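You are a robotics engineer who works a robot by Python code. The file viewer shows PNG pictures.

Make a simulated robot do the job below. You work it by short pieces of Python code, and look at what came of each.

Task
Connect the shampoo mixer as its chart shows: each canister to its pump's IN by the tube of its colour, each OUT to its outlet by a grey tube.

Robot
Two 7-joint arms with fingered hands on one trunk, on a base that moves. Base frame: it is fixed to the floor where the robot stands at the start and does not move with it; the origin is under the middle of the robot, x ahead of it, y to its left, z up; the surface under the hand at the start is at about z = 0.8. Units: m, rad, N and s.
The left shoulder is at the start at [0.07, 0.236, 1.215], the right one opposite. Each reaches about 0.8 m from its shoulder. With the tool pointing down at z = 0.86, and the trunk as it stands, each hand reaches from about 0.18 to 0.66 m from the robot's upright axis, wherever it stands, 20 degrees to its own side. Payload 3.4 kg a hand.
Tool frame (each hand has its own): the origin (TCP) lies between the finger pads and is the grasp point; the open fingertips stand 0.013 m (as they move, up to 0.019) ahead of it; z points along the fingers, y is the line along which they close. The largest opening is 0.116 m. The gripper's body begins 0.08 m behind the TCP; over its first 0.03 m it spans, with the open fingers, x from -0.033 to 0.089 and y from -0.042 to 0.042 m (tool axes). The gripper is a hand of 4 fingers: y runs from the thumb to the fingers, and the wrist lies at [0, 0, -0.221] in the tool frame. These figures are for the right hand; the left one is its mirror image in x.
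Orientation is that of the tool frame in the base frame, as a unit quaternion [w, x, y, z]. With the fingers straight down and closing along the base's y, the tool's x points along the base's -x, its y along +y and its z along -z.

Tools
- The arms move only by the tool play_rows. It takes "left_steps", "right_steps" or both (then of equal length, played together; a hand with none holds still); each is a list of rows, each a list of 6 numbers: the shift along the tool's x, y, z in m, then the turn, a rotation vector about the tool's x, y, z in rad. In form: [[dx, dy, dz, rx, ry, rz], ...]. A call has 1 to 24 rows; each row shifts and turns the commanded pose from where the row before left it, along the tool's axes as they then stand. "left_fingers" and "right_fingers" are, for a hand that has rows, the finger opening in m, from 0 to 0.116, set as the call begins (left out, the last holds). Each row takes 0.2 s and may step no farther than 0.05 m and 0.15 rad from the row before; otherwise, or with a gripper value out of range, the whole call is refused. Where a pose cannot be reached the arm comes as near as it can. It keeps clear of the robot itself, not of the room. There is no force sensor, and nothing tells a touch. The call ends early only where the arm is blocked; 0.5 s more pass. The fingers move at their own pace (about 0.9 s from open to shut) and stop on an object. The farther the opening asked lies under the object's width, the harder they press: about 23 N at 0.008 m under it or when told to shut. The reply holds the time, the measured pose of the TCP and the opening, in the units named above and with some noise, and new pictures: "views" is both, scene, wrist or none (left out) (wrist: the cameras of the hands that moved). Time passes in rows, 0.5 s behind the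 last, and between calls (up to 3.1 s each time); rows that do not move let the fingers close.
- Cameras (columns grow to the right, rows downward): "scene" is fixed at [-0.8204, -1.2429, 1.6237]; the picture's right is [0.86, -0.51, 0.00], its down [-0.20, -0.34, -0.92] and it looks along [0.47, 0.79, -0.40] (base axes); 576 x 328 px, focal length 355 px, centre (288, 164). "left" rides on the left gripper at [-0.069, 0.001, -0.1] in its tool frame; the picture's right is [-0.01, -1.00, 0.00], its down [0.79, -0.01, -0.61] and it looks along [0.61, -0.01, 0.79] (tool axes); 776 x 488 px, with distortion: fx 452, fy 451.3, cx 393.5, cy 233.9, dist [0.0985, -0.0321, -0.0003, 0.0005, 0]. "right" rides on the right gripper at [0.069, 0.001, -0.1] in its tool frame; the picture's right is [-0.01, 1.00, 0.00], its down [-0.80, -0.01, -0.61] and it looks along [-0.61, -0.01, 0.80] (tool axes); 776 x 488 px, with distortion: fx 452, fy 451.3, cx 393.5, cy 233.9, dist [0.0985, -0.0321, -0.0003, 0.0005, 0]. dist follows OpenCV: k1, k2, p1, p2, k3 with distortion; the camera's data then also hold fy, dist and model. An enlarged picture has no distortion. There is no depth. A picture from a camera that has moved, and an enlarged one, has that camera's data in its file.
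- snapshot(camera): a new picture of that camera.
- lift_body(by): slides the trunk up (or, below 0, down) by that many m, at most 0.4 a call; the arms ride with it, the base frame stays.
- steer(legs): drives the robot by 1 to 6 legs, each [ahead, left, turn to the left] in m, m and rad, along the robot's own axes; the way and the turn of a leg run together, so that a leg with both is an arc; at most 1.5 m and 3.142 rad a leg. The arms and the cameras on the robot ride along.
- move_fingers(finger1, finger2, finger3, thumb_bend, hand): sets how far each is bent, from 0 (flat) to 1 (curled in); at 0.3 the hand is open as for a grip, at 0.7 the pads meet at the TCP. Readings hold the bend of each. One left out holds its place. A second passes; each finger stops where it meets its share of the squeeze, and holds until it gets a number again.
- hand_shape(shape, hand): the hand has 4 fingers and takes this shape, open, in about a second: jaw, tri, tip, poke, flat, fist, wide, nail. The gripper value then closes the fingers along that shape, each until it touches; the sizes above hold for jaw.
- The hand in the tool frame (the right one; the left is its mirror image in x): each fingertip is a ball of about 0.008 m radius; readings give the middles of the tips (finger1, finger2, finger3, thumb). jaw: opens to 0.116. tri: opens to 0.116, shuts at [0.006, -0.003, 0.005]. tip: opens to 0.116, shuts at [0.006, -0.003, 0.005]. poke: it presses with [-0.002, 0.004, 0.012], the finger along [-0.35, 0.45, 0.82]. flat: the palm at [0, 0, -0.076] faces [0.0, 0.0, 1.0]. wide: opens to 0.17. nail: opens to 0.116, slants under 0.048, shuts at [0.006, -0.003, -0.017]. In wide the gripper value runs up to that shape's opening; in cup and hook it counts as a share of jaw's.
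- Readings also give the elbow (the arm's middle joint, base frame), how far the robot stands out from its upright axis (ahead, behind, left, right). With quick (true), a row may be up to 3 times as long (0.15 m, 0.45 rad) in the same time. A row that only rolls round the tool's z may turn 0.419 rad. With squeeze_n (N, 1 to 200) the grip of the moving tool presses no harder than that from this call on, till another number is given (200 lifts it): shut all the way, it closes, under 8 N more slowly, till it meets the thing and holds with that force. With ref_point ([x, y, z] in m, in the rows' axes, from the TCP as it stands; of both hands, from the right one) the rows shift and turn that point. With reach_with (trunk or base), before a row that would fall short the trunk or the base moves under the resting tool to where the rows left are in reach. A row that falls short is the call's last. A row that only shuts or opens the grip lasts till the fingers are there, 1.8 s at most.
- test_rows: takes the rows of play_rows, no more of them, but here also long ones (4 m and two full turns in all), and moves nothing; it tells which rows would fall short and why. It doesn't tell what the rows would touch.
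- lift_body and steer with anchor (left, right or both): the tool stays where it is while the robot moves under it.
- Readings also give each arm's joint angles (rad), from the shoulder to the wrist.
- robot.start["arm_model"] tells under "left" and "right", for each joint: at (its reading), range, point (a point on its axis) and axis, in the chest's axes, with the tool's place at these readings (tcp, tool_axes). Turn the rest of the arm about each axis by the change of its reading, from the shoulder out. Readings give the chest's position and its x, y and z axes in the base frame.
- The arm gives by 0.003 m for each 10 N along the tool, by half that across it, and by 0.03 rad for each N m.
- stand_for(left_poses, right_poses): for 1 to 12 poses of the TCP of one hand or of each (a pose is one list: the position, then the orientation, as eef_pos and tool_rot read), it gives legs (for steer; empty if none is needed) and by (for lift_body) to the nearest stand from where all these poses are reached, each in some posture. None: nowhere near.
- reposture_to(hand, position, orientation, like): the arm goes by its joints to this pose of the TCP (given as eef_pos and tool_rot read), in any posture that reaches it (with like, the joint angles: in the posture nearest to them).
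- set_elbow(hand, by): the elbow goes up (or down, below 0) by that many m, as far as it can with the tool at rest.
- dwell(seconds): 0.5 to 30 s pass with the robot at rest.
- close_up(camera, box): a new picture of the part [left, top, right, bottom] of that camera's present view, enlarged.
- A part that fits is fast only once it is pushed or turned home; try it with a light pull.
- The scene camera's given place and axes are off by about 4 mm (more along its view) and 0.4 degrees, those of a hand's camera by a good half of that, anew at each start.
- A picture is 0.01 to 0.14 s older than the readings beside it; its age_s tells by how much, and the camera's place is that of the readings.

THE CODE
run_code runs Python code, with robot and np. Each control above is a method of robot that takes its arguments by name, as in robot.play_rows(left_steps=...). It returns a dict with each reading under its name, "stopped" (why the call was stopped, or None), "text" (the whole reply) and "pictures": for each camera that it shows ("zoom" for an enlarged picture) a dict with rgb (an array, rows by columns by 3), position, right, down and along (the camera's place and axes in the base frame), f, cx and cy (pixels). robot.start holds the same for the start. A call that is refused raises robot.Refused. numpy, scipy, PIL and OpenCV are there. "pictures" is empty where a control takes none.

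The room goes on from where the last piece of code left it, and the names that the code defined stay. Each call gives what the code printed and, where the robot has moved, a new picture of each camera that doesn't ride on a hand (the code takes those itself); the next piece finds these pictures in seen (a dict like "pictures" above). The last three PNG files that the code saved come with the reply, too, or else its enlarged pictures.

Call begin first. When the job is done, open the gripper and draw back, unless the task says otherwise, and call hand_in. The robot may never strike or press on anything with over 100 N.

Request:
begin()

```text
The code runs in /workdir/runs/start0.
time: 0.0
left_eef_pos: [0.4721, 0.0437, 1.3392]
left_tool_rot: [0.001, 0.0, 1.0, 0.0]
left_gripper_width: 0.1158
left_shape: jaw
left_bend: [0.3, 0.3, 0.3, 0.3]
left_fingertips: [[-0.0192, 0.0651, 0.0051], [0.0188, 0.0662, 0.0049], [0.0182, -0.0663, 0.0049], [-0.0184, -0.0655, 0.0045]]
left_joint angles: [2.424, -0.005, -1.941, 0.693, -0.744, 2.009, -0.846]
left_elbow: [0.2579, 0.2063, 1.4128]
right_eef_pos: [0.3613, -0.3197, 1.2343]
right_tool_rot: [0.0, 0.0, 1.0, 0.001]
right_gripper_width: 0.116
right_shape: jaw
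right_bend: [0.3, 0.3, 0.3, 0.3]
right_fingertips: [[0.0186, 0.0661, 0.0042], [-0.019, 0.0668, 0.0046], [-0.0187, -0.0659, 0.0056], [0.0187, -0.0658, 0.0046]]
right_joint angles: [0.084, 2.292, 0.34, 1.892, -0.75, 1.674, 2.037]
right_elbow: [0.0795, -0.4362, 1.4049]
trunk travel left (down, up): [-0.721, 0.219]
robot x, y, heading: [0.0008, -0.0033, 0.003]
stands out: [0.568, 0.263, 0.295, 0.514]
chest position: [0.0037, -0.0021, 1.2147]
chest axes: [[1.0, 0.0, -0.0022], [0.0, 1.0, 0.0012], [0.0022, -0.0012, 1.0]]
at 0 s; pictures: scene
```

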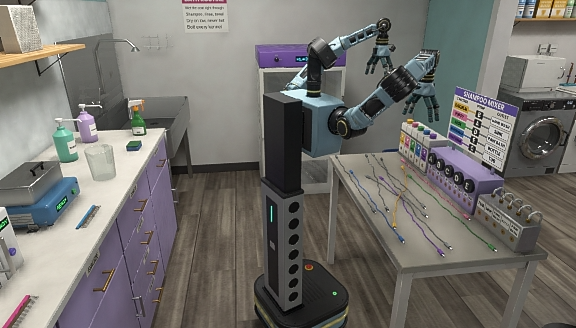

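```python
from PIL import Image
import numpy as np, json
def save(p,name):
    Image.fromarray(p['rgb']).save(name)
print(robot.start.keys())
r=robot.close_up(camera='scene',box=[320,70,560,280]); save(r['pictures']['zoom'],'z.png')
print(r['text'])
r=robot.snapshot(camera='left'); save(r['pictures']['left'],'l.png'); print({k:v for k,v in r['pictures']['left'].items() if k!='rgb'})
r=robot.snapshot(camera='right'); save(r['pictures']['right'],'r.png')
print(robot.start['arm_model'])
```

```text
dict_keys(['stopped', 'text', 'time', 'left_eef_pos', 'left_tool_rot', 'left_gripper_width', 'left_shape', 'left_bend', 'left_fingertips', 'left_joint angles', 'left_elbow', 'right_eef_pos', 'right_tool_rot', 'right_gripper_width', 'right_shape', 'right_bend', 'right_fingertips', 'right_joint angles', 'right_elbow', 'trunk travel left (down, up)', 'robot x, y, heading', 'stands out', 'chest position', 'chest axes', 'pictures', 'arm_model'])
1.56 times; it has an f, cx and cy of its own
{'position': array([0.5412, 0.0459, 1.439 ]), 'right': array([ 0.0088, -1.    ,  0.0011]), 'down': array([-0.7948, -0.0063,  0.6069]), 'along': array([-0.6069, -0.0062, -0.7948]), 'f': 452.0, 'cx': 393.5, 'cy': 233.9, 'fy': 451.3, 'dist': array([ 0.0985, -0.0321, -0.0003,  0.0005,  0.    ]), 'model': 'radial', 'age_s': 0.02}
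{'left': {'at': [2.42356, -0.00576, -1.94063, 0.6922, -0.74316, 2.00835, -0.84648], 'range': [[-1.15192, 2.96706], [-0.40143, 2.56563], [-2.56563, 2.56563], [0.03491, 2.51327], [-2.86234, 2.86234], [-2.00713, 2.00713], [-3.00197, 3.00197]], 'point': [[0.0673, 0.1706, 0.0], [0.0673, 0.2375, 0.0], [0.1212, 0.2371, 0.0619], [0.2545, 0.2095, 0.1994], [0.3263, 0.1718, 0.2601], [0.466, 0.0481, 0.3483], [0.4663, 0.048, 0.2933]], 'axis': [[0.0, -1.0, 0.0012], [-0.7546, 0.0008, 0.6562], [-0.6562, 0.0049, -0.7546], [0.705, 0.3607, -0.6107], [-0.6769, 0.5991, -0.4276], [0.6623, 0.7492, 0.0013], [-0.0041, 0.0019, 1.0]], 'slides': [False, False, False, False, False, False, False], 'tcp': [0.467, 0.0477, 0.1269], 'tool_axes': [[-1.0, -0.0004, -0.0041], [-0.0003, 1.0, -0.0019], [0.0041, -0.0019, -1.0]]}, 'right': {'at': [0.08343, 2.29214, 0.33964, 1.89194, -0.75049, 1.67325, 2.03593], 'range': [[-1.15192, 2.96706], [-0.40143, 2.56563], [-2.56563, 2.56563], [0.03491, 2.51327], [-2.86234, 2.86234], [-2.00713, 2.00713], [-3.00197, 3.00197]], 'point': [[0.0673, -0.1677, 0.0004], [0.0673, -0.2346, 0.0005], [0.0627, -0.2962, 0.0546], [0.0782, -0.4335, 0.1902], [0.1713, -0.4086, 0.2213], [0.3548, -0.3165, 0.2429], [0.355, -0.3166, 0.1879]], 'axis': [[0.0, -1.0, 0.0012], [-0.9963, -0.0001, -0.0855], [-0.0565, -0.7501, 0.6589], [-0.3925, 0.6235, 0.6762], [0.8889, 0.446, 0.1048], [-0.4482, 0.894, -0.0028], [0.0035, -0.0014, -1.0]], 'slides': [False, False, False, False, False, False, False], 'tcp': [0.3556, -0.3169, 0.0215], 'tool_axes': [[-1.0, 0.0004, -0.0035], [0.0004, 1.0, -0.0014], [0.0035, -0.0014, -1.0]]}}
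at 0 s; pictures: z.png, l.png, r.png
```

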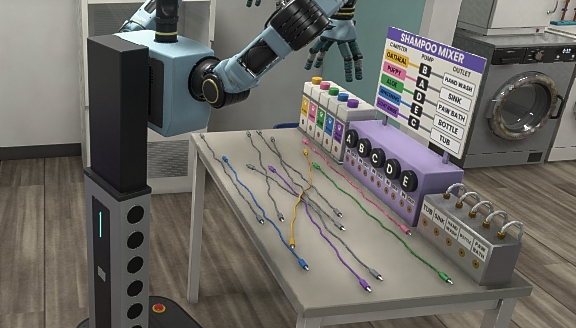

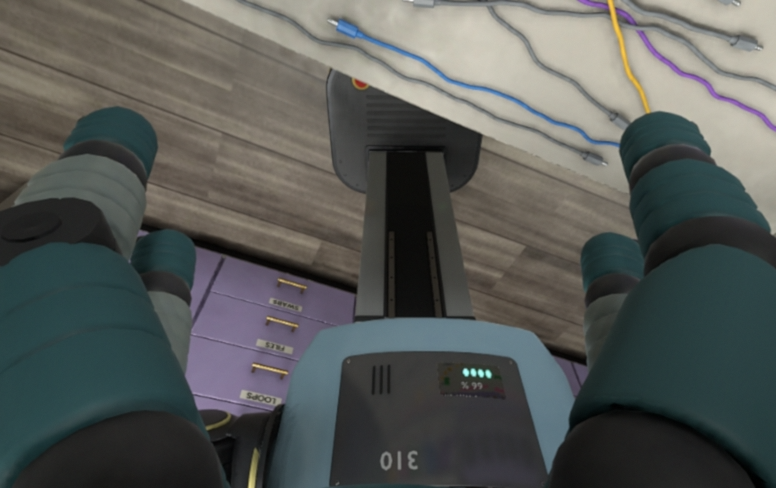

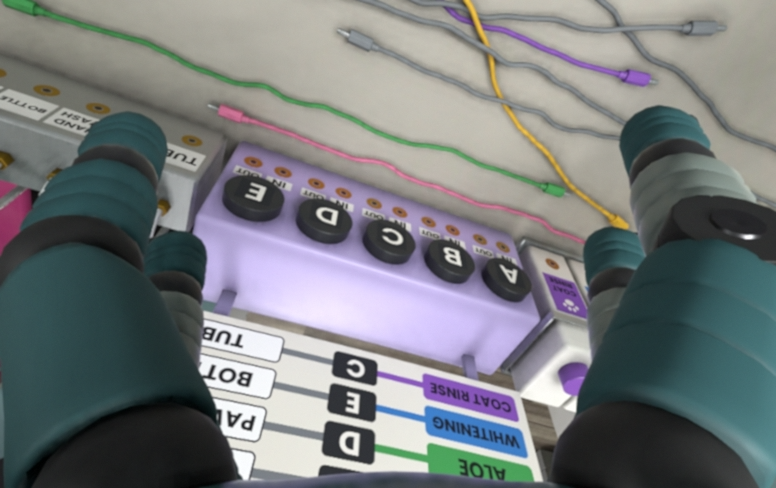

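```python
r=robot.close_up(camera='scene',box=[440,80,530,180]); save(r['pictures']['zoom'],'z1.png');print(r['text'], r['pictures']['zoom']['rgb'].shape)
r=robot.close_up(camera='scene',box=[390,110,490,210]); save(r['pictures']['zoom'],'z2.png')
r=robot.close_up(camera='scene',box=[450,170,550,260]); save(r['pictures']['zoom'],'z3.png')
```

```text
3.28 times; it has an f, cx and cy of its own (328, 576, 3)
at 0 s; pictures: z1.png, z2.png, z3.png
```

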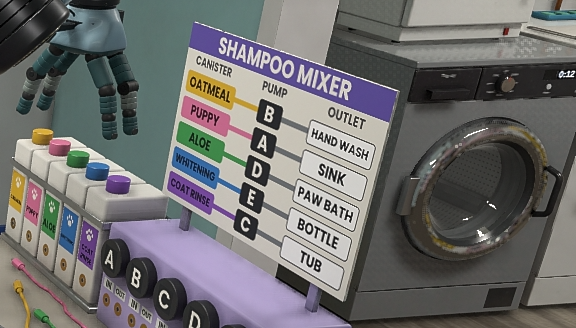

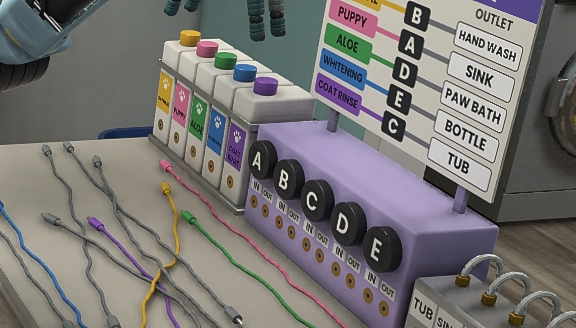

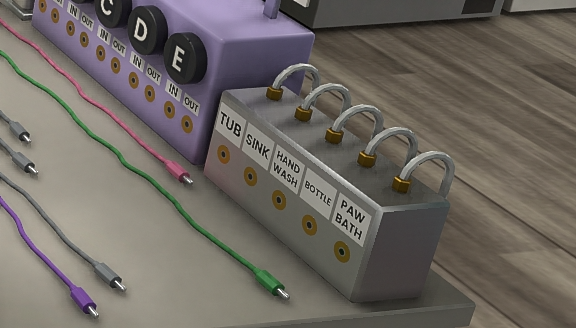

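```python
import time, cv2
from scipy.spatial.transform import Rotation as Rot
np.set_printoptions(precision=4,suppress=True,linewidth=150)
def q2R(q): return Rot.from_quat([q[1],q[2],q[3],q[0]]).as_matrix()
def R2q(R):
    q=Rot.from_matrix(R).as_quat(); return [float(q[3]),float(q[0]),float(q[1]),float(q[2])]
def camR(p):
    M=np.array([p['right'],p['down'],p['along']]).T
    U,S,Vt=np.linalg.svd(M); return U@Vt
def camK(p):
    return np.array([[p['f'],0,p['cx']],[0,p.get('fy',p['f']),p['cy']],[0,0,1.]])
def camD(p):
    d=p.get('dist',None)
    return np.zeros(5) if d is None else np.array(d,float)
def ray(p,uv):
    n=cv2.undistortPoints(np.array(uv,float).reshape(1,1,2),camK(p),camD(p)).ravel()
    d=camR(p)@np.array([n[0],n[1],1.]); return np.array(p['position'],float),d/np.linalg.norm(d)
def onz(p,uv,z=0.8):
    o,d=ray(p,uv); return o+d*(z-o[2])/d[2]
def proj(p,X):
    X=np.atleast_2d(np.array(X,float)); Xc=(X-p['position'])@camR(p)
    uv,_=cv2.projectPoints(Xc,np.zeros(3),np.zeros(3),camK(p),camD(p)); return uv.reshape(-1,2)
def tri(rays):
    A=np.zeros((3,3));b=np.zeros(3)
    for o,d in rays:
        M=np.eye(3)-np.outer(d,d);A+=M;b+=M@o
    X=np.linalg.solve(A,b)
    return X,[float(np.linalg.norm(np.cross(X-o,d))) for o,d in rays]
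S0=robot.start['pictures']['scene']
print({k:v for k,v in S0.items() if k!='rgb'})
for uv in [(328,156),(403,271),(547,257)]: print(uv,onz(S0,uv))
R0=robot.snapshot(camera='right')['pictures']['right']
for uv in [(230,114),(553,190),(355,40),(637,77),(702,28),(20,5),(620,222)]: print(uv,onz(R0,uv,0.806))
z=robot.close_up(camera='right',box=[190,80,320,170])['pictures']['zoom']; save(z,'z1.png'); print(z['rgb'].shape)
z=robot.close_up(camera='right',box=[600,0,740,100])['pictures']['zoom']; save(z,'z2.png')
```

```text
{'position': array([-0.8204, -1.2429,  1.6237]), 'right': array([ 0.8613, -0.5081,  0.    ]), 'down': array([-0.2019, -0.3422, -0.9177]), 'along': array([ 0.4662,  0.7904, -0.3973]), 'f': 354.9, 'cx': 288.0, 'cy': 164.0, 'age_s': 0.062}
(328, 156) [0.4215 0.3774 0.8   ]
(403, 271) [ 0.0161 -0.6042  0.8   ]
(547, 257) [ 0.5252 -0.8168  0.8   ]
(230, 114) [ 0.5095 -0.5178  0.806 ]
(553, 190) [ 0.6205 -0.1065  0.806 ]
(355, 40) [ 0.4261 -0.3624  0.806 ]
(637, 77) [ 0.4724 -0.0452  0.806 ]
(702, 28) [0.4237 0.0044 0.806 ]
(20, 5) [ 0.3969 -0.6993  0.806 ]
(620, 222) [ 0.6752 -0.0033  0.806 ]
(487, 776, 3)
at 0 s; pictures: z1.png, z2.png
```

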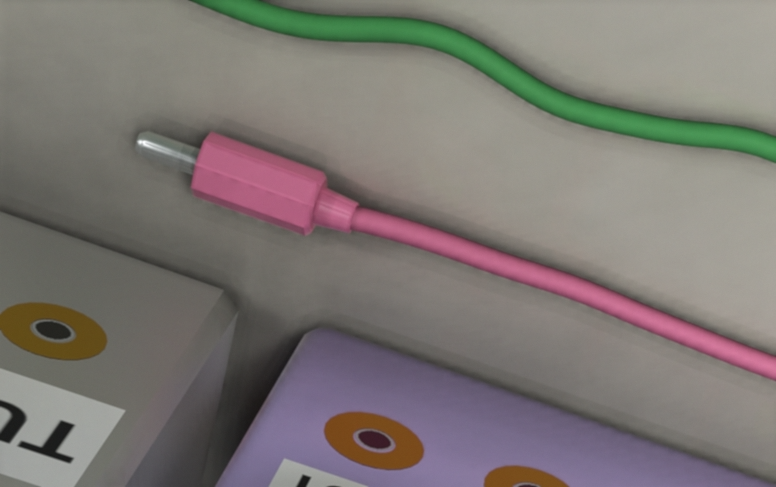

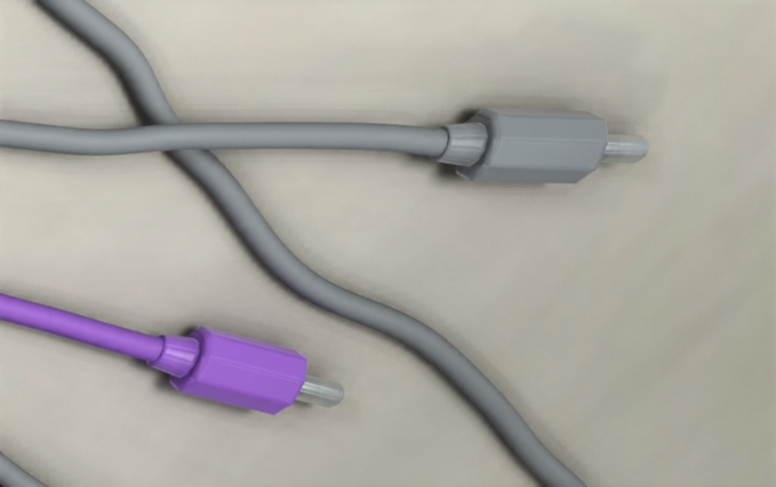

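```python
LAST={}
def upd(r):
    global LAST
    if 'right_eef_pos' in r: LAST=r
    if r.get('stopped'): print('STOPPED:',r['stopped'])
    return r
upd(robot.start)
def pose(h,r=None):
    r=r or LAST
    return np.array(r[h+'_eef_pos'],float),q2R(r[h+'_tool_rot'])
def mkrows(p0,R0,p1,R1,step=0.04,astep=0.13,nmin=1):
    rv=Rot.from_matrix(R0.T@R1).as_rotvec()
    n=int(max(nmin,np.ceil(np.linalg.norm(p1-p0)/step),np.ceil(np.linalg.norm(rv)/astep)))
    rows=[];Rc=R0.copy();dR=Rot.from_rotvec(rv/n).as_matrix()
    for i in range(n):
        rows.append([float(x) for x in list(Rc.T@((p1-p0)/n))+list(rv/n)]);Rc=Rc@dR
    return rows
def play(h,rows,fingers=None,**kw):
    r=None
    for i in range(0,len(rows),24):
        a={h+'_steps':rows[i:i+24]}
        if fingers is not None: a[h+'_fingers']=fingers
        r=upd(robot.play_rows(**a,**kw))
        if r.get('stopped'): break
    return r
def goto(h,p1,R1=None,step=0.04,astep=0.13,fingers=None,**kw):
    p0,R0=pose(h); R1=R0 if R1 is None else R1
    r=play(h,mkrows(p0,R0,np.array(p1,float),R1,step,astep),fingers,**kw)
    return r
def err(h,p1,R1):
    p,R=pose(h); return p-p1, Rot.from_matrix(R@R1.T).as_rotvec()
r=upd(robot.steer(legs=[[0,0,-0.39]])); print(r['text'])
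r=upd(robot.dwell(seconds=0.5)); print(r['text'])
print(robot.snapshot(camera='right')['text'])
```

```text
time: 1.7
left_eef_pos: [0.4545, -0.1383, 1.3404]
left_tool_rot: [-0.001, 0.194, 0.981, 0.0]
left_gripper_width: 0.1158
left_shape: jaw
left_bend: [0.3, 0.3, 0.3, 0.3]
left_fingertips: [[-0.0192, 0.0651, 0.0051], [0.0188, 0.0662, 0.0049], [0.0182, -0.0663, 0.0049], [-0.0184, -0.0655, 0.0045]]
left_joint angles: [2.423, -0.009, -1.941, 0.686, -0.744, 2.012, -0.848]
left_elbow: [0.3157, 0.0932, 1.4117]
right_eef_pos: [0.2116, -0.4336, 1.2345]
right_tool_rot: [0.0, 0.194, 0.981, 0.002]
right_gripper_width: 0.116
right_shape: jaw
right_bend: [0.3, 0.3, 0.3, 0.3]
right_fingertips: [[0.0186, 0.0661, 0.0042], [-0.019, 0.0668, 0.0046], [-0.0187, -0.0659, 0.0056], [0.0187, -0.0658, 0.0046]]
right_joint angles: [0.084, 2.292, 0.34, 1.89, -0.749, 1.676, 2.035]
right_elbow: [-0.0897, -0.4299, 1.4024]
trunk travel left (down, up): [-0.721, 0.219]
robot x, y, heading: [0.0009, -0.0006, -0.39]
stands out: [0.569, 0.263, 0.296, 0.513]
chest position: [0.0035, -0.0025, 1.2147]
chest axes: [[0.9245, -0.3811, -0.0025], [0.3811, 0.9245, 0.0006], [0.0021, -0.0015, 1.0]]
time: 2.2
left_eef_pos: [0.4538, -0.139, 1.3394]
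left_tool_rot: [-0.001, 0.194, 0.981, 0.001]
left_gripper_width: 0.1158
left_shape: jaw
left_bend: [0.3, 0.3, 0.3, 0.3]
left_fingertips: [[-0.0192, 0.0651, 0.0051], [0.0188, 0.0662, 0.0049], [0.0182, -0.0663, 0.0049], [-0.0184, -0.0655, 0.0045]]
left_joint angles: [2.423, -0.009, -1.941, 0.686, -0.744, 2.011, -0.848]
left_elbow: [0.3157, 0.0932, 1.4117]
right_eef_pos: [0.2131, -0.4335, 1.2342]
right_tool_rot: [0.0, 0.194, 0.981, 0.002]
right_gripper_width: 0.116
right_shape: jaw
right_bend: [0.3, 0.3, 0.3, 0.3]
right_fingertips: [[0.0186, 0.0661, 0.0042], [-0.019, 0.0668, 0.0046], [-0.0187, -0.0659, 0.0056], [0.0187, -0.0658, 0.0046]]
right_joint angles: [0.084, 2.292, 0.339, 1.892, -0.749, 1.676, 2.035]
right_elbow: [-0.0897, -0.4299, 1.4024]
trunk travel left (down, up): [-0.721, 0.219]
robot x, y, heading: [0.0008, -0.0006, -0.39]
stands out: [0.569, 0.263, 0.295, 0.514]
chest position: [0.0025, -0.0023, 1.2141]
chest axes: [[0.9247, -0.3807, -0.0022], [0.3807, 0.9247, 0.0012], [0.0016, -0.0019, 1.0]]
taken
at 2 s; pictures: scene
```

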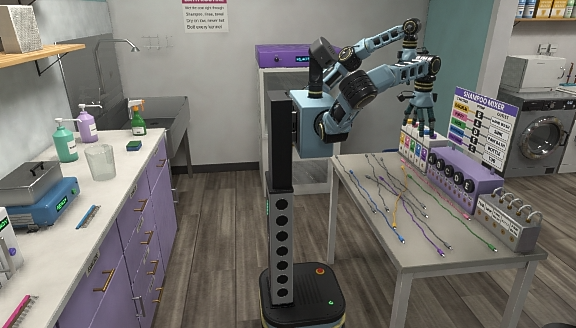

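```python
A0=-0.39
WT=Rot.from_euler('z',A0).as_matrix()   # table axes in base frame
def pose(h,r=None):
    r=r or LAST
    return WT.T@np.array(r[h+'_eef_pos'],float),WT.T@q2R(r[h+'_tool_rot'])
def toT(p):
    p=dict(p)
    for k in ['position','right','down','along']: p[k]=WT.T@np.array(p[k],float)
    return p
def snap(c): return toT(robot.snapshot(camera=c)['pictures'][c])
def zoom(c,box): return toT(robot.close_up(camera=c,box=[int(b) for b in box])['pictures']['zoom'])
def Rt(h,yaw=0.,tilt=0.):
    # camera on the rear side, looking along yaw; tilt>0: fingers point forward
    f=np.array([np.cos(yaw),np.sin(yaw),0]);k=np.array([0,0,1.])
    z=np.sin(tilt)*f-np.cos(tilt)*k; c=-np.cos(tilt)*f-np.sin(tilt)*k
    x=c if h=='right' else -c
    return np.array([x,np.cross(z,x),z]).T
print(pose('left'),pose('right'))
ps=[snap('right')['position'] for i in range(5)]; print(np.array(ps))
p0,R0_=pose('left')
rows=mkrows(p0,R0_,np.array([0.40,0.35,1.2]),Rt('left',np.pi/2+0.1),step=0.04,astep=0.14)
print(len(rows)); print(robot.test_rows(left_steps=rows)['text'])
rows=mkrows(p0,R0_,np.array([0.40,0.35,1.2]),Rt('left',-np.pi/2-0.1),step=0.04,astep=0.14)
print(len(rows)); print(robot.test_rows(left_steps=rows)['text'])
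```

```text
(array([0.4726, 0.044 , 1.3394]), array([[-1.    ,  0.0005, -0.0023],
       [ 0.0005,  1.    ,  0.0016],
       [ 0.0024,  0.0016, -1.    ]])) (array([ 0.3619, -0.3199,  1.2342]), array([[-1.    ,  0.0005, -0.0008],
       [ 0.0005,  1.    ,  0.0039],
       [ 0.0008,  0.0039, -1.    ]]))
[[ 0.2901 -0.3202  1.3345]
 [ 0.2901 -0.3202  1.3345]
 [ 0.2901 -0.3202  1.3345]
 [ 0.2901 -0.3202  1.3345]
 [ 0.2901 -0.3202  1.3345]]
11
every row is in reach
left fingertips at the last pose, as now bent (base frame): [[0.561, 0.136, 1.195], [0.572, 0.173, 1.195], [0.445, 0.21, 1.195], [0.434, 0.174, 1.195]]
11
every row is in reach
left fingertips at the last pose, as now bent (base frame): [[0.454, 0.221, 1.195], [0.436, 0.188, 1.195], [0.552, 0.125, 1.195], [0.57, 0.159, 1.195]]
at 2 s; pictures: scene
```

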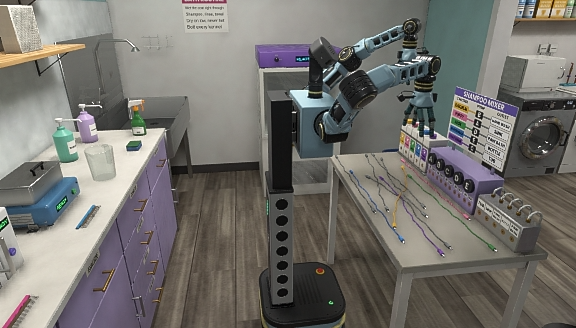

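```python
goto('left',[0.40,0.35,1.2],Rt('left',-np.pi/2-0.1))
print(LAST['left_joint angles'])
goto('left',[0.36,0.28,1.2],Rt('left',0,-0.3))
print(LAST['left_joint angles'],LAST['left_elbow'],err('left',np.array([0.36,0.28,1.2]),Rt('left',0,-0.3)))
goto('right',[0.36,-0.25,1.2],Rt('right',0,-0.3))
print(LAST['right_joint angles'],LAST['right_elbow'],err('right',np.array([0.36,-0.25,1.2]),Rt('right',0,-0.3)))
upd(robot.hand_shape(shape='wide',hand='left'));upd(robot.hand_shape(shape='wide',hand='right'))
PL1=snap('left');PR1=snap('right');save(PL1,'l.png');save(PR1,'r.png')
```

```text
[2.655, 1.194, -2.189, 1.805, -1.127, 1.887, 0.464]
[2.608, 0.962, -2.229, 1.782, -0.805, 1.943, 2.293] [0.3339, 0.3452, 1.3578] (array([-0.0003,  0.0012,  0.0025]), array([0.0055, 0.0039, 0.0003]))
[-0.311, 2.424, 0.595, 1.805, -0.6, 1.744, 2.18] [-0.0076, -0.4327, 1.4131] (array([ 0.0006,  0.0008, -0.0001]), array([-0.0076, -0.0027,  0.0003]))
at 12 s; pictures: scene, l.png, r.png
```

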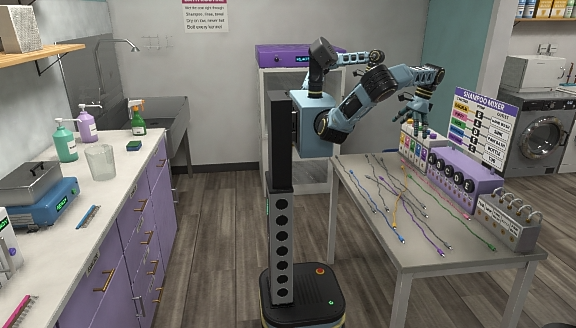

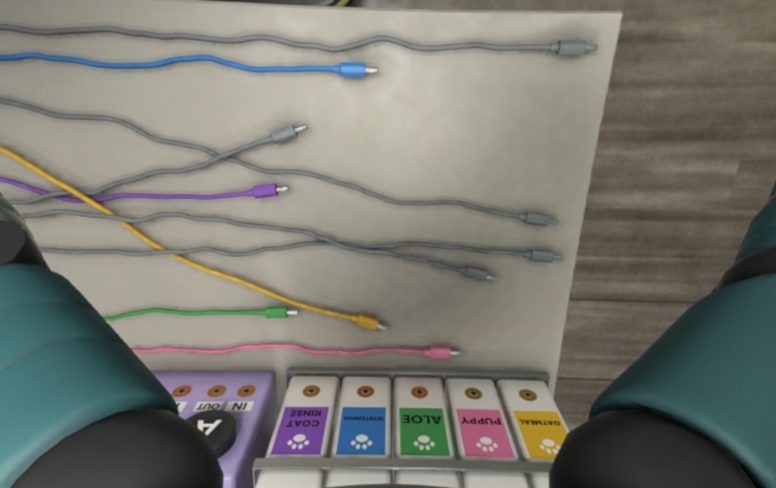

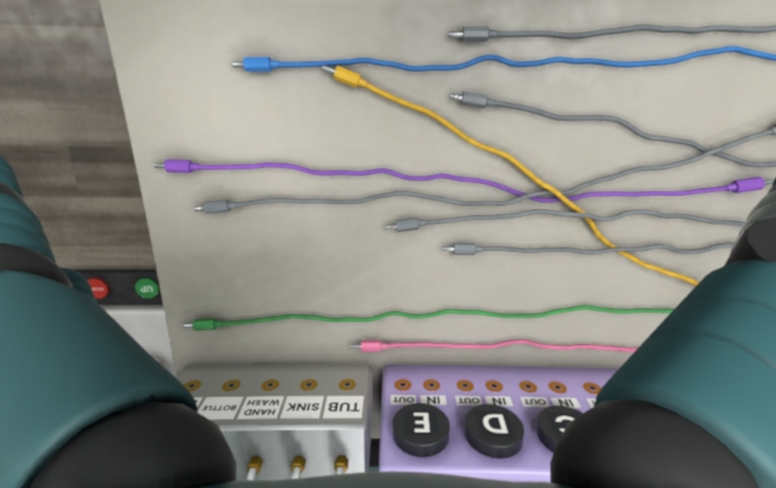

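```python
def ortho(pics,ur=(0.2,0.75),vr=(-0.62,0.58),res=0.001,z=0.803,masks=None):
    us=np.arange(ur[1],ur[0],-res);vs=np.arange(vr[1],vr[0],-res)
    U,V=np.meshgrid(us,vs,indexing='ij');X=np.stack([U.ravel(),V.ravel(),np.full(U.size,z)],1)
    out=np.zeros(U.shape+(3,),np.uint8);best=np.full(U.shape,1e9)
    for p in pics:
        Xc=(X-p['position'])@camR(p); xn=Xc[:,0]/Xc[:,2];yn=Xc[:,1]/Xc[:,2]
        D=camD(p);r2=xn**2+yn**2;g=1+D[0]*r2+D[1]*r2**2
        px=(p['f']*(xn*g+2*D[2]*xn*yn+D[3]*(r2+2*xn**2))+p['cx']).reshape(U.shape);py=(p.get('fy',p['f'])*(yn*g+D[2]*(r2+2*yn**2)+2*D[3]*xn*yn)+p['cy']).reshape(U.shape)
        H,W=p['rgb'].shape[:2]
        ok=(Xc[:,2].reshape(U.shape)>0.02)&(r2.reshape(U.shape)<1.3)&(px>=0)&(px<W-1)&(py>=0)&(py<H-1)
        sc=np.abs(px-p['cx'])
        im=cv2.remap(p['rgb'],px.astype(np.float32),py.astype(np.float32),cv2.INTER_CUBIC)
        m=ok&(sc<best);out[m]=im[m];best[m]=sc[m]
    return out,us,vs
def grid(out,us,vs,st=0.05,sc=1):
    out=out.copy();res=us[0]-us[1]
    for u in np.arange(np.ceil(us[-1]/st)*st,us[0],st):
        y=int(round((us[0]-u)/res));cv2.line(out,(0,y),(12,y),(255,0,0),1);cv2.putText(out,'%.2f'%u,(14,y+4),0,0.4,(255,0,0),1)
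    for v in np.arange(np.ceil(vs[-1]/st)*st,vs[0],st):
        x=int(round((vs[0]-v)/res));cv2.line(out,(x,out.shape[0]-12),(x,out.shape[0]),(255,0,0),1);cv2.putText(out,'%.2f'%v,(x-16,out.shape[0]-16),0,0.35,(255,0,0),1)
    return out
SV=[PL1,PR1]
for v in [-0.42,-0.08]:
    goto('right',[0.36,v,1.2],Rt('right',0,-0.3)); upd(robot.dwell(seconds=0.5)); SV.append(snap('right'))
goto('right',[0.36,-0.3,1.2],Rt('right',0,-0.3))
for v in [0.1,0.42]:
    goto('left',[0.36,v,1.2],Rt('left',0,-0.3)); upd(robot.dwell(seconds=0.5)); SV.append(snap('left'))
o,us,vs=ortho(SV);Image.fromarray(grid(o,us,vs)).save('map.png')
```

```text
at 26 s; pictures: scene, map.png
```

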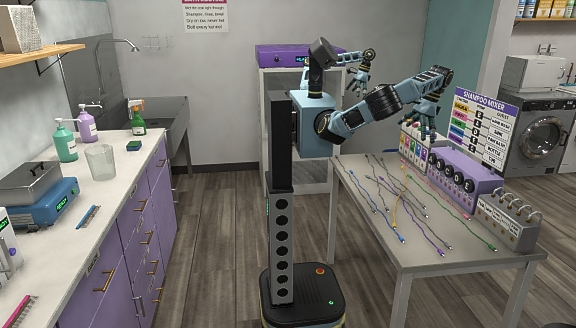

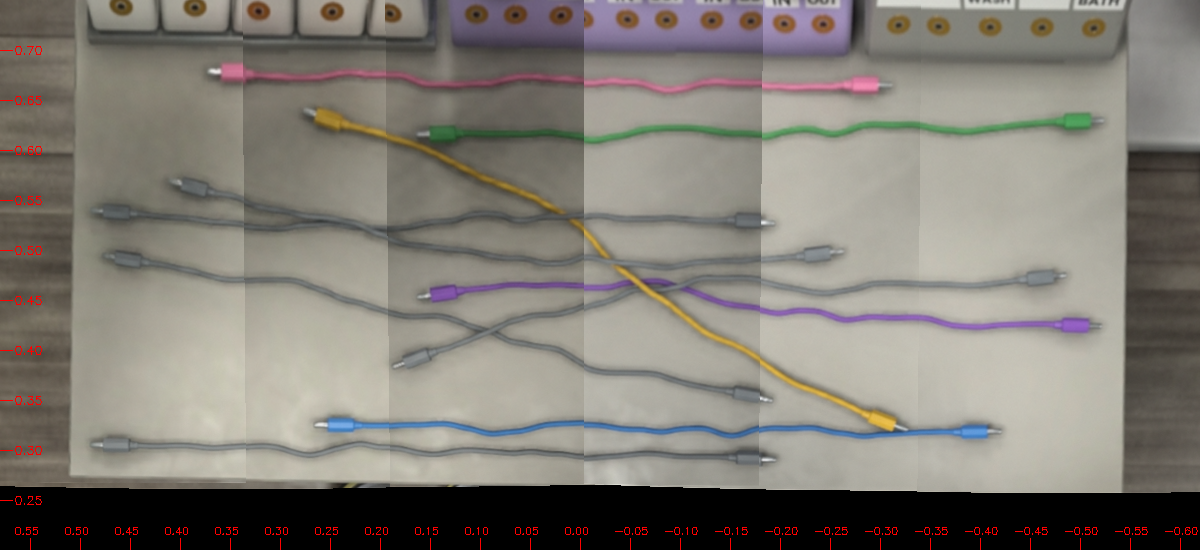

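```python
def rings(p,amin=30):
    im=p['rgb'];hsv=cv2.cvtColor(cv2.GaussianBlur(im,(3,3),0),cv2.COLOR_RGB2HSV)
    m=((hsv[...,0]>=8)&(hsv[...,0]<=28)&(hsv[...,1]>110)&(hsv[...,2]>50)).astype(np.uint8)
    cs,_=cv2.findContours(m,cv2.RETR_EXTERNAL,cv2.CHAIN_APPROX_NONE);out=[]
    for c in cs:
        a=cv2.contourArea(c)
        if a<amin or len(c)<8: continue
        e=cv2.fitEllipse(c);ae=np.pi*e[1][0]*e[1][1]/4
        if abs(a/ae-1)<0.1 and min(e[1])/max(e[1])>0.3: out.append(e)
    return out
def onu(p,uv,u):
    o,d=ray(p,uv); return o+d*(u-o[0])/d[0]
for i,p in enumerate(SV):
    L=sorted([tuple(np.round(onu(p,e[0],0.70)[1:],4))+(round(max(e[1]),1),) for e in rings(p)])
    print(i,[tuple(map(float,l)) for l in L if 0.81<l[1]<0.87])
```

```text
0 [(0.0276, 0.8478, 17.8), (0.0693, 0.8485, 16.8), (0.105, 0.8492, 16.2), (0.1844, 0.85, 15.5), (0.2512, 0.851, 14.7), (0.3181, 0.8518, 14.5), (0.3842, 0.8525, 15.2), (0.4504, 0.8536, 16.0)]
1 [(-0.4605, 0.8338, 17.0), (-0.4115, 0.8342, 16.3), (-0.3626, 0.8351, 15.8), (-0.314, 0.8358, 15.4), (-0.2432, 0.836, 13.8), (-0.2069, 0.8366, 14.2), (-0.1646, 0.8374, 14.4), (-0.1284, 0.8382, 14.5), (-0.0505, 0.8392, 15.6)]
2 [(-0.5081, 0.8316, 15.5), (-0.4593, 0.8323, 15.3), (-0.4105, 0.8328, 15.1), (-0.362, 0.8341, 15.5), (-0.3134, 0.8347, 15.8), (-0.243, 0.8353, 15.8)]
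3 [(-0.363, 0.8367, 15.9), (-0.315, 0.8383, 16.9), (-0.2441, 0.8388, 15.0), (-0.2078, 0.84, 14.8), (-0.1656, 0.8408, 14.1), (-0.1295, 0.8412, 13.6), (-0.0873, 0.8419, 13.9), (-0.0514, 0.8423, 13.7), (-0.0096, 0.8431, 14.6), (0.0677, 0.8445, 15.6)]
4 [(-0.1661, 0.8439, 18.1), (-0.1297, 0.8443, 17.1), (-0.0877, 0.845, 16.2), (-0.0515, 0.8456, 15.7), (-0.0097, 0.8462, 14.9), (0.026, 0.8467, 14.6), (0.0679, 0.8475, 14.4), (0.1031, 0.8482, 14.6), (0.1823, 0.8491, 15.2), (0.249, 0.85, 16.0), (0.3155, 0.851, 16.9)]
5 [(0.1852, 0.8526, 17.1), (0.2522, 0.8536, 16.0), (0.3193, 0.8548, 15.7), (0.3856, 0.856, 14.6), (0.4516, 0.857, 14.4)]
at 26 s; pictures: none, as the robot has not moved
```

```python
names=['pawbath','bottle','handwash','sink','tub','Eout','Ein','Dout','Din','Cout','Cin','Bout','Bin','Aout','Ain','purple','blue','green','pink','yellow']
v0=[-0.508,-0.46,-0.411,-0.362,-0.314,-0.243,-0.207,-0.165,-0.129,-0.087,-0.051,-0.0096,0.0265,0.068,0.104,0.184,0.251,0.318,0.385,0.451]
obs={n:[] for n in names}
for p in SV:
    for e in rings(p):
        X=onu(p,e[0],0.70)
        if 0.81<X[2]<0.87:
            j=np.argmin(np.abs(np.array(v0)-X[1]))
            if abs(v0[j]-X[1])<0.01: obs[names[j]].append(ray(p,e[0]))
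for n in names:
    if len(obs[n])>1:
        X,res=tri(obs[n]);print(n,X,np.round(res,4))
for s in ['tip','tri','nail','poke','jaw']:
    r=upd(robot.hand_shape(shape=s,hand='right')); print(s,r['right_fingertips'],r['right_bend'],r['right_gripper_width'])
    if s!='poke':
        r=play('right',[[0]*6]*3,fingers=0.014); print('  closed 14',r['right_fingertips'],r['right_bend'],r['right_gripper_width'])
        if s!='jaw': save(snap('right'),s+'.png')
```

```text
bottle [ 0.6969 -0.4589  0.8371] [0.0005 0.0005]
handwash [ 0.6974 -0.4105  0.8367] [0.0004 0.0004]
sink [ 0.6984 -0.3622  0.8374] [0.0002 0.0007 0.0009]
tub [ 0.6978 -0.314   0.839 ] [0.0006 0.001  0.0013]
Eout [ 0.6987 -0.2437  0.8383] [0.0007 0.0009 0.0013]
Ein [ 0.6974 -0.2073  0.8416] [0.0011 0.0011]
Dout [ 0.6975 -0.1654  0.8439] [0.002  0.0002 0.002 ]
Din [ 0.698  -0.1294  0.8437] [0.0019 0.0001 0.0019]
Cout [ 0.6988 -0.0874  0.845 ] [0.001 0.001]
Cin [ 0.6991 -0.0517  0.8435] [0.002  0.0001 0.002 ]
Bout [ 0.6998 -0.0098  0.8449] [0.001 0.001]
Bin [0.7028 0.0255 0.8438] [0.0003 0.0003]
Aout [0.7016 0.0678 0.8449] [0.001  0.0015 0.0004]
Ain [0.7036 0.1032 0.8442] [0.0003 0.0003]
purple [0.7035 0.1831 0.8462] [0.0006 0.0009 0.0013]
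blue [0.7043 0.2506 0.8463] [0.0005 0.001  0.0013]
green [0.7055 0.3183 0.8458] [0.0006 0.001  0.0015]
pink [0.7057 0.3856 0.8473] [0.0011 0.0011]
yellow [0.7059 0.4527 0.848 ] [0.0011 0.0011]
tip [[0.0185, 0.0664, 0.0042], [-0.0185, 0.0666, 0.0044], [-0.0191, -0.0667, 0.0033], [0.0191, -0.0661, 0.0049]] [0.29, 0.29, 0.28, 0.3] 0.1159
  closed 14 [[0.0189, 0.0145, 0.0052], [-0.0195, 0.0147, 0.0045], [-0.0189, -0.0145, 0.0047], [0.0187, -0.0149, 0.0049]] [0.65, 0.65, 0.65, 0.66] 0.0128
tri [[0.0193, 0.0647, 0.0047], [-0.0193, 0.064, 0.0053], [-0.0195, -0.0639, 0.0054], [0.0185, -0.0652, 0.0054]] [0.31, 0.31, 0.31, 0.3] 0.1152
  closed 14 [[0.0192, 0.0151, 0.0042], [-0.0191, 0.0152, 0.0052], [-0.019, -0.0149, 0.0042], [0.0191, -0.0137, 0.0042]] [0.65, 0.65, 0.66, 0.65] 0.0134
nail [[0.0191, 0.065, 0.0053], [-0.0192, 0.0654, 0.0046], [-0.0193, -0.0651, 0.005], [0.0197, -0.0647, 0.005]] [0.31, 0.31, 0.31, 0.31] 0.1152
  closed 14 [[0.0184, 0.0151, -0.0169], [-0.0192, 0.0149, -0.0171], [-0.0191, -0.0151, -0.0166], [0.019, -0.0147, -0.017]] [0.71, 0.71, 0.71, 0.48] 0.0135
poke [[0.0184, 0.0133, -0.0174], [-0.0189, 0.0113, -0.0185], [-0.0187, -0.0109, -0.0181], [0.0033, 0.0043, 0.0064]] [0.72, 0.74, 0.73, 0.14] 0.0
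jaw [[0.0186, 0.064, 0.0053], [-0.0189, 0.0631, 0.0055], [-0.0192, -0.0642, 0.0052], [0.0171, -0.0639, 0.0055]] [0.31, 0.32, 0.31, 0.3] 0.1138
  closed 14 [[0.0189, 0.0148, 0.0055], [-0.0194, 0.0153, 0.0047], [-0.0191, -0.0143, 0.0051], [0.0192, -0.0147, 0.0051]] [0.65, 0.65, 0.65, 0.66] 0.0128
at 40 s; pictures: scene, tip.png, tri.png, nail.png
```

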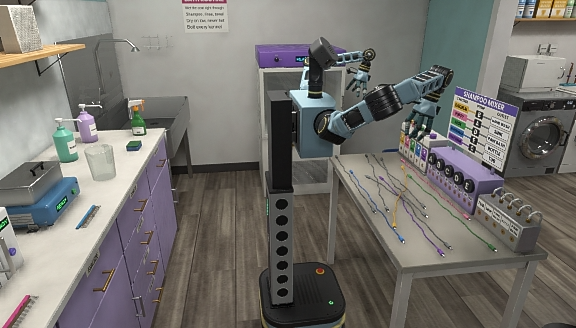

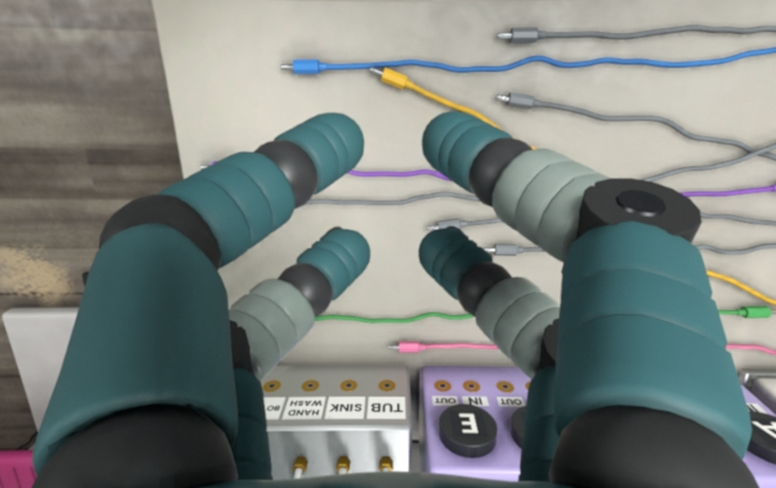

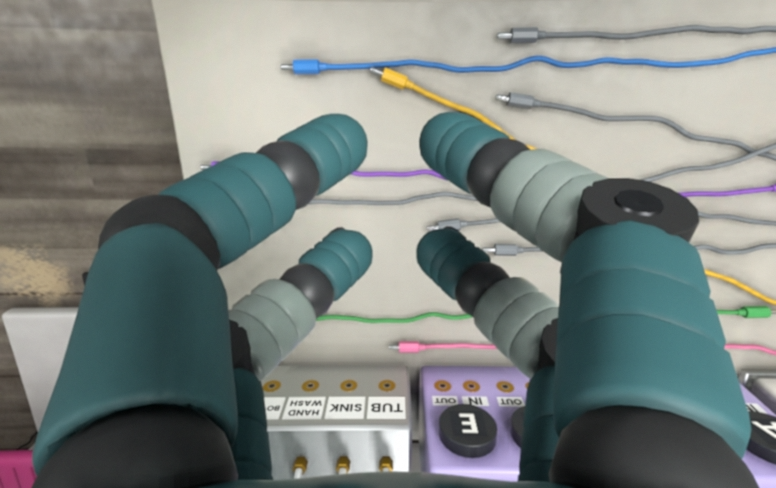

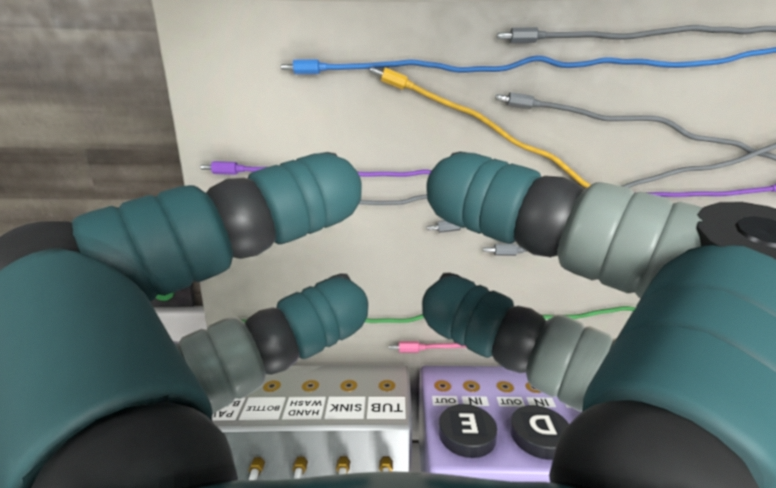

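```python
AM=robot.start['arm_model']
def axrot(a,t):
    a=np.array(a)/np.linalg.norm(a);K=np.array([[0,-a[2],a[1]],[a[2],0,-a[0]],[-a[1],a[0],0]])
    return np.eye(3)+np.sin(t)*K+(1-np.cos(t))*K@K
def fk(h,q,full=False):
    m=AM[h];R=np.eye(3);t=np.zeros(3);pts=[];axs=[]
    for i in range(7):
        pt=np.array(m['point'][i]);pts.append(R@pt+t);axs.append(R@np.array(m['axis'][i]))
        Ri=axrot(m['axis'][i],q[i]-m['at'][i]);t=t+R@(pt-Ri@pt);R=R@Ri
    p=R@np.array(m['tcp'])+t;Rr=R@np.array(m['tool_axes']).T
    return (p,Rr,np.array(pts),np.array(axs)) if full else (p,Rr)
def chest(r=None):
    r=r or LAST
    return WT.T@np.array(r['chest position']),WT.T@np.array(r['chest axes']).T
for h in ['left','right']:
    c,C=chest();p,R=fk(h,LAST[h+'_joint angles']);print(h,c+C@p-pose(h)[0],Rot.from_matrix(C@R@pose(h)[1].T).as_rotvec())
    p,R,pts,axs=fk(h,np.zeros(7),True);print(p,R,pts,axs)
play('right',[[0]*6]*3,fingers=0.014)
P=snap('right');pp,RR=pose('right')
def ontoolx(p,uv,x,pp,RR):
    o,d=ray(p,uv);o=RR.T@(o-pp);d=RR.T@d;return o+d*(x-o[0])/d[0]
for uv in [(335,142),(287,172),(165,245),(450,142),(500,172),(630,222)]: print(uv,ontoolx(P,uv,0.019,pp,RR))
for uv in [(347,253),(308,287),(443,253),(483,287)]: print(uv,ontoolx(P,uv,-0.019,pp,RR))
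```

```text
left [-0.0033  0.0016 -0.0004] [-0.0011 -0.0014  0.0011]
[ 0.0691  0.2365 -0.7985] [[-0.0001  1.      0.0023]
 [ 1.     -0.     -0.0012]
 [-0.0012  0.0023 -1.    ]] [[ 0.0673  0.1706  0.    ]
 [ 0.0674  0.2375 -0.0001]
 [ 0.0675  0.2374 -0.0822]
 [ 0.0965  0.2371 -0.2735]
 [ 0.068   0.237  -0.3707]
 [ 0.0686  0.2368 -0.5771]
 [ 0.0687  0.2367 -0.6321]] [[ 0.     -1.      0.0012]
 [ 1.      0.      0.0023]
 [-0.0023  0.0012  1.    ]
 [ 0.     -1.      0.0012]
 [-0.0024  0.0012  1.    ]
 [ 0.0001 -1.      0.0012]
 [-0.0023  0.0012  1.    ]]
right [-0.0021  0.0018  0.0008] [-0.0009 -0.0036  0.0011]
[ 0.0691 -0.2356 -0.798 ] [[ 0.      1.      0.0022]
 [ 1.     -0.     -0.0012]
 [-0.0012  0.0022 -1.    ]] [[ 0.0673 -0.1677  0.0004]
 [ 0.0673 -0.2346  0.0005]
 [ 0.0675 -0.2347 -0.0816]
 [ 0.0966 -0.2349 -0.273 ]
 [ 0.0681 -0.2351 -0.3702]
 [ 0.0686 -0.2353 -0.5766]
 [ 0.0687 -0.2354 -0.6316]] [[ 0.     -1.      0.0012]
 [-1.     -0.     -0.0022]
 [ 0.0021 -0.0012 -1.    ]
 [-0.     -1.      0.0012]
 [ 0.0022 -0.0013 -1.    ]
 [-0.     -1.0001  0.0012]
 [ 0.0022 -0.0012 -1.    ]]
(335, 142) [ 0.019  -0.0142  0.0035]
(287, 172) [ 0.019  -0.0233 -0.0113]
(165, 245) [ 0.019  -0.0395 -0.0369]
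(450, 142) [0.019  0.0142 0.0031]
(500, 172) [ 0.019   0.0237 -0.0118]
(630, 222) [ 0.019   0.0437 -0.0308]
(347, 253) [-0.019  -0.0141  0.0061]
(308, 287) [-0.019  -0.0237 -0.0086]
(443, 253) [-0.019   0.0151  0.0058]
(483, 287) [-0.019   0.0248 -0.0089]
at 41 s; pictures: scene
```

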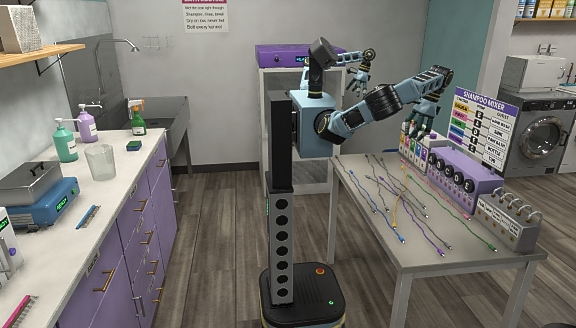

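```python
upd(robot.hand_shape(shape='jaw',hand='right'))
for b in [0,0.15,0.3,0.5,0.7,0.8,0.9,1.0]:
    r=upd(robot.move_fingers(finger1=b,hand='right')); print(b,r['right_fingertips'][0],r['right_bend'],r['right_shape'])
for b in [0.5,0.7,0.8,1.0]:
    r=upd(robot.move_fingers(thumb_bend=b,hand='right')); print(b,r['right_fingertips'],r['right_bend'])
save(snap('right'),'a.png')
upd(robot.hand_shape(shape='jaw',hand='right'))
r=upd(robot.move_fingers(finger1=0,thumb_bend=0,finger2=0.62,finger3=0.62,hand='right')); print(r['right_fingertips'],r['right_bend'],r['right_gripper_width'])
save(snap('right'),'b.png')
r=upd(robot.hand_shape(shape='nail',hand='right'))
r=play('right',[[0]*6]*3,fingers=0.003)
r=upd(robot.move_fingers(finger2=0.6,finger3=0.6,hand='right')); print(r['right_fingertips'],r['right_bend'],r['right_gripper_width'])
save(snap('right'),'c.png')
```

```text
0 [0.0188, 0.0912, -0.0104] [0.02, 0.3, 0.3, 0.3] fingers
0.15 [0.0191, 0.0799, -0.0036] [0.14, 0.3, 0.3, 0.3] fingers
0.3 [0.0191, 0.0668, 0.0034] [0.29, 0.3, 0.3, 0.3] fingers
0.5 [0.0187, 0.0451, 0.0062] [0.44, 0.3, 0.3, 0.3] fingers
0.7 [0.0192, 0.0121, 0.0057] [0.67, 0.3, 0.3, 0.3] fingers
0.8 [0.0192, -0.0054, -0.0066] [0.79, 0.3, 0.3, 0.3] fingers
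0.9 [0.0196, -0.0177, -0.0233] [0.9, 0.3, 0.3, 0.3] fingers
1.0 [0.0192, -0.0206, -0.0414] [0.99, 0.3, 0.3, 0.3] fingers
0.5 [[0.0186, -0.0209, -0.042], [-0.0185, 0.0665, 0.0045], [-0.0196, -0.0661, 0.0045], [0.0191, -0.0372, 0.005]] [1.0, 0.3, 0.3, 0.5]
0.7 [[0.0186, -0.0209, -0.042], [-0.0185, 0.0665, 0.0045], [-0.0196, -0.0661, 0.0045], [0.019, -0.01, 0.0044]] [1.0, 0.3, 0.3, 0.69]
0.8 [[0.019, -0.0189, -0.0416], [-0.0185, 0.0665, 0.0045], [-0.0196, -0.0661, 0.0045], [0.0193, -0.0007, 0.0001]] [0.99, 0.3, 0.3, 0.79]
1.0 [[0.0192, -0.017, -0.0431], [-0.0185, 0.0665, 0.0045], [-0.0196, -0.0661, 0.0045], [0.0185, 0.013, -0.0113]] [0.99, 0.3, 0.3, 0.97]
[[0.0192, 0.0915, -0.0112], [-0.0194, 0.0302, 0.0084], [-0.0196, -0.0315, 0.0098], [0.0191, -0.0922, -0.0098]] [0.01, 0.54, 0.54, 0.0] 0.1686
[[0.0197, 0.0102, -0.0169], [-0.0191, 0.0095, -0.0061], [-0.0186, -0.0101, -0.006], [0.0185, -0.0103, -0.0169]] [0.74, 0.72, 0.72, 0.5] 0.0049
at 64 s; pictures: scene, a.png, b.png, c.png
```

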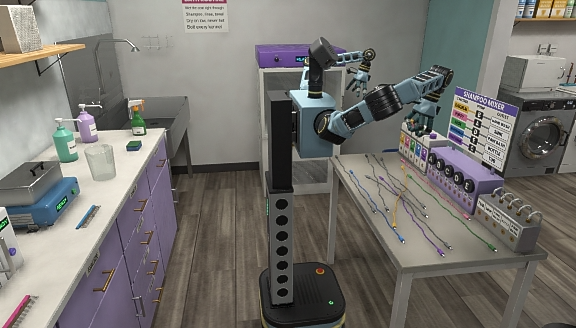

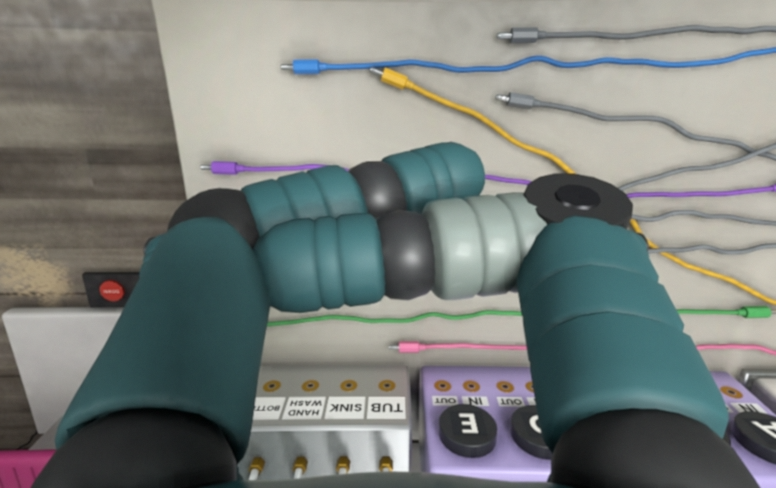

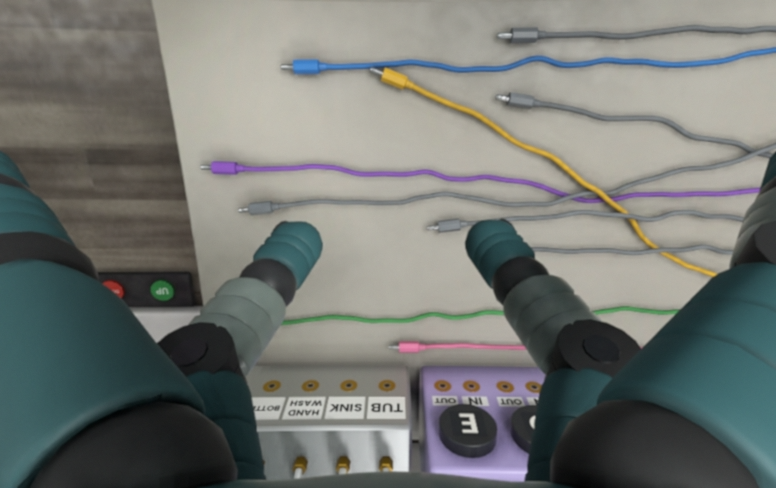

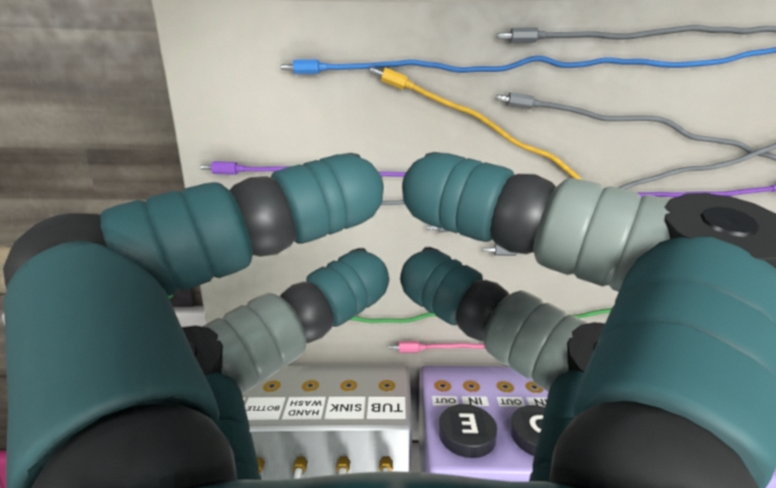

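```python
upd(robot.hand_shape(shape='jaw',hand='right'))
def ik(h,p,R,q0,it=60,w=None):
    rg=np.array(AM[h]['range']);q=np.array(q0,float)
    for k in range(it):
        pc,Rc,pts,axs=fk(h,q,True)
        e=np.r_[p-pc,0.3*Rot.from_matrix(R@Rc.T).as_rotvec()]
        if np.linalg.norm(e)<2e-4: return q,True
        J=np.vstack([np.cross(axs,pc-pts).T,0.3*axs.T])
        dq=J.T@np.linalg.solve(J@J.T+1e-4*np.eye(6),e)
        dq*=min(1,0.4/np.abs(dq).max());q=np.clip(q+dq,rg[:,0],rg[:,1])
    return q,False
def margin(h,q):
    rg=np.array(AM[h]['range']);return np.minimum(q-rg[:,0],rg[:,1]-q)
rng=np.random.default_rng(0)
def sols(h,p,R,n=40):
    rg=np.array(AM[h]['range']);out=[]
    for i in range(n):
        q,ok=ik(h,p,R,rng.uniform(rg[:,0]+.3,rg[:,1]-.3))
        if ok: out.append(q)
    return sorted(out,key=lambda q:-margin(h,q).min())
for nm,p,yaw in [('insert',[0.64,-0.236,-0.30],0),('pickL',[0.45,-0.1,-0.33],np.pi/2),('pickR',[0.45,-0.3,-0.33],-np.pi/2)]:
    print(nm)
    for q in sols('right',np.array(p),Rt('right',yaw,0.2))[:7]:
        print(np.round(q,2),round(margin('right',q).min(),2),'elbow',np.round(fk('right',q,True)[2][3],2))
```

```text
insert
[ 1.12  0.44 -0.95  0.99  0.93 -1.48 -1.18] 0.53 elbow [ 0.31 -0.33 -0.1 ]
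[ 1.11  0.43 -0.93  0.99  0.91 -1.49 -1.18] 0.52 elbow [ 0.31 -0.33 -0.1 ]
[ 1.08  0.41 -0.86  0.99  0.86 -1.51 -1.2 ] 0.5 elbow [ 0.31 -0.32 -0.1 ]
[ 1.05  0.39 -0.79  0.99 -2.35  1.53  1.92] 0.47 elbow [ 0.3  -0.32 -0.11]
[ 1.05  0.39 -0.79  0.99 -2.35  1.53  1.92] 0.47 elbow [ 0.3  -0.32 -0.11]
[ 0.99  0.31 -0.59  0.99  0.62 -1.59 -1.29] 0.41 elbow [ 0.3  -0.3  -0.13]
[ 0.95  0.26 -0.48  0.99  0.5  -1.62 -1.34] 0.39 elbow [ 0.3  -0.29 -0.13]
pickL
[ 1.38  0.72 -1.69  1.78 -1.66  1.19  1.06] 0.74 elbow [ 0.29 -0.39 -0.04]
[ 1.5   0.7  -1.83  1.78 -1.59  1.11  1.06] 0.74 elbow [ 0.29 -0.39 -0.02]
[ 1.21  0.72 -1.49  1.78 -1.76  1.3   1.04] 0.71 elbow [ 0.28 -0.39 -0.08]
[ 1.08  0.7  -1.33  1.78 -1.84  1.39  1.02] 0.62 elbow [ 0.27 -0.39 -0.1 ]
[ 0.91  0.66 -1.12  1.78  1.19 -1.51 -2.16] 0.5 elbow [ 0.26 -0.38 -0.13]
[ 0.82  0.62 -1.01  1.78  1.12 -1.58 -2.19] 0.43 elbow [ 0.25 -0.37 -0.15]
[ 0.8   0.61 -0.98  1.78 -2.04  1.59  0.94] 0.41 elbow [ 0.25 -0.37 -0.15]
pickR
[ 1.35  1.02 -1.65  1.82 -1.89  1.49 -2.29] 0.52 elbow [ 0.23 -0.45 -0.04]
[ 1.77  0.93 -2.18  1.82  1.45 -1.26  0.9 ] 0.38 elbow [ 0.25 -0.44  0.02]
[ 0.93  0.98 -1.14  1.82  1.07 -1.68  0.76] 0.33 elbow [ 0.21 -0.45 -0.09]
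[ 1.83  0.91 -2.25  1.82  1.48 -1.23  0.9 ] 0.32 elbow [ 0.25 -0.44  0.03]
[ 0.81  0.95 -0.99  1.82  1.   -1.74  0.73] 0.27 elbow [ 0.21 -0.44 -0.11]
[ 0.76  0.92 -0.93  1.82 -2.17  1.77 -2.43] 0.24 elbow [ 0.21 -0.44 -0.12]
[ 0.69  0.89 -0.84  1.82 -2.22  1.81 -2.46] 0.2 elbow [ 0.2  -0.43 -0.13]
at 65 s; pictures: scene
```

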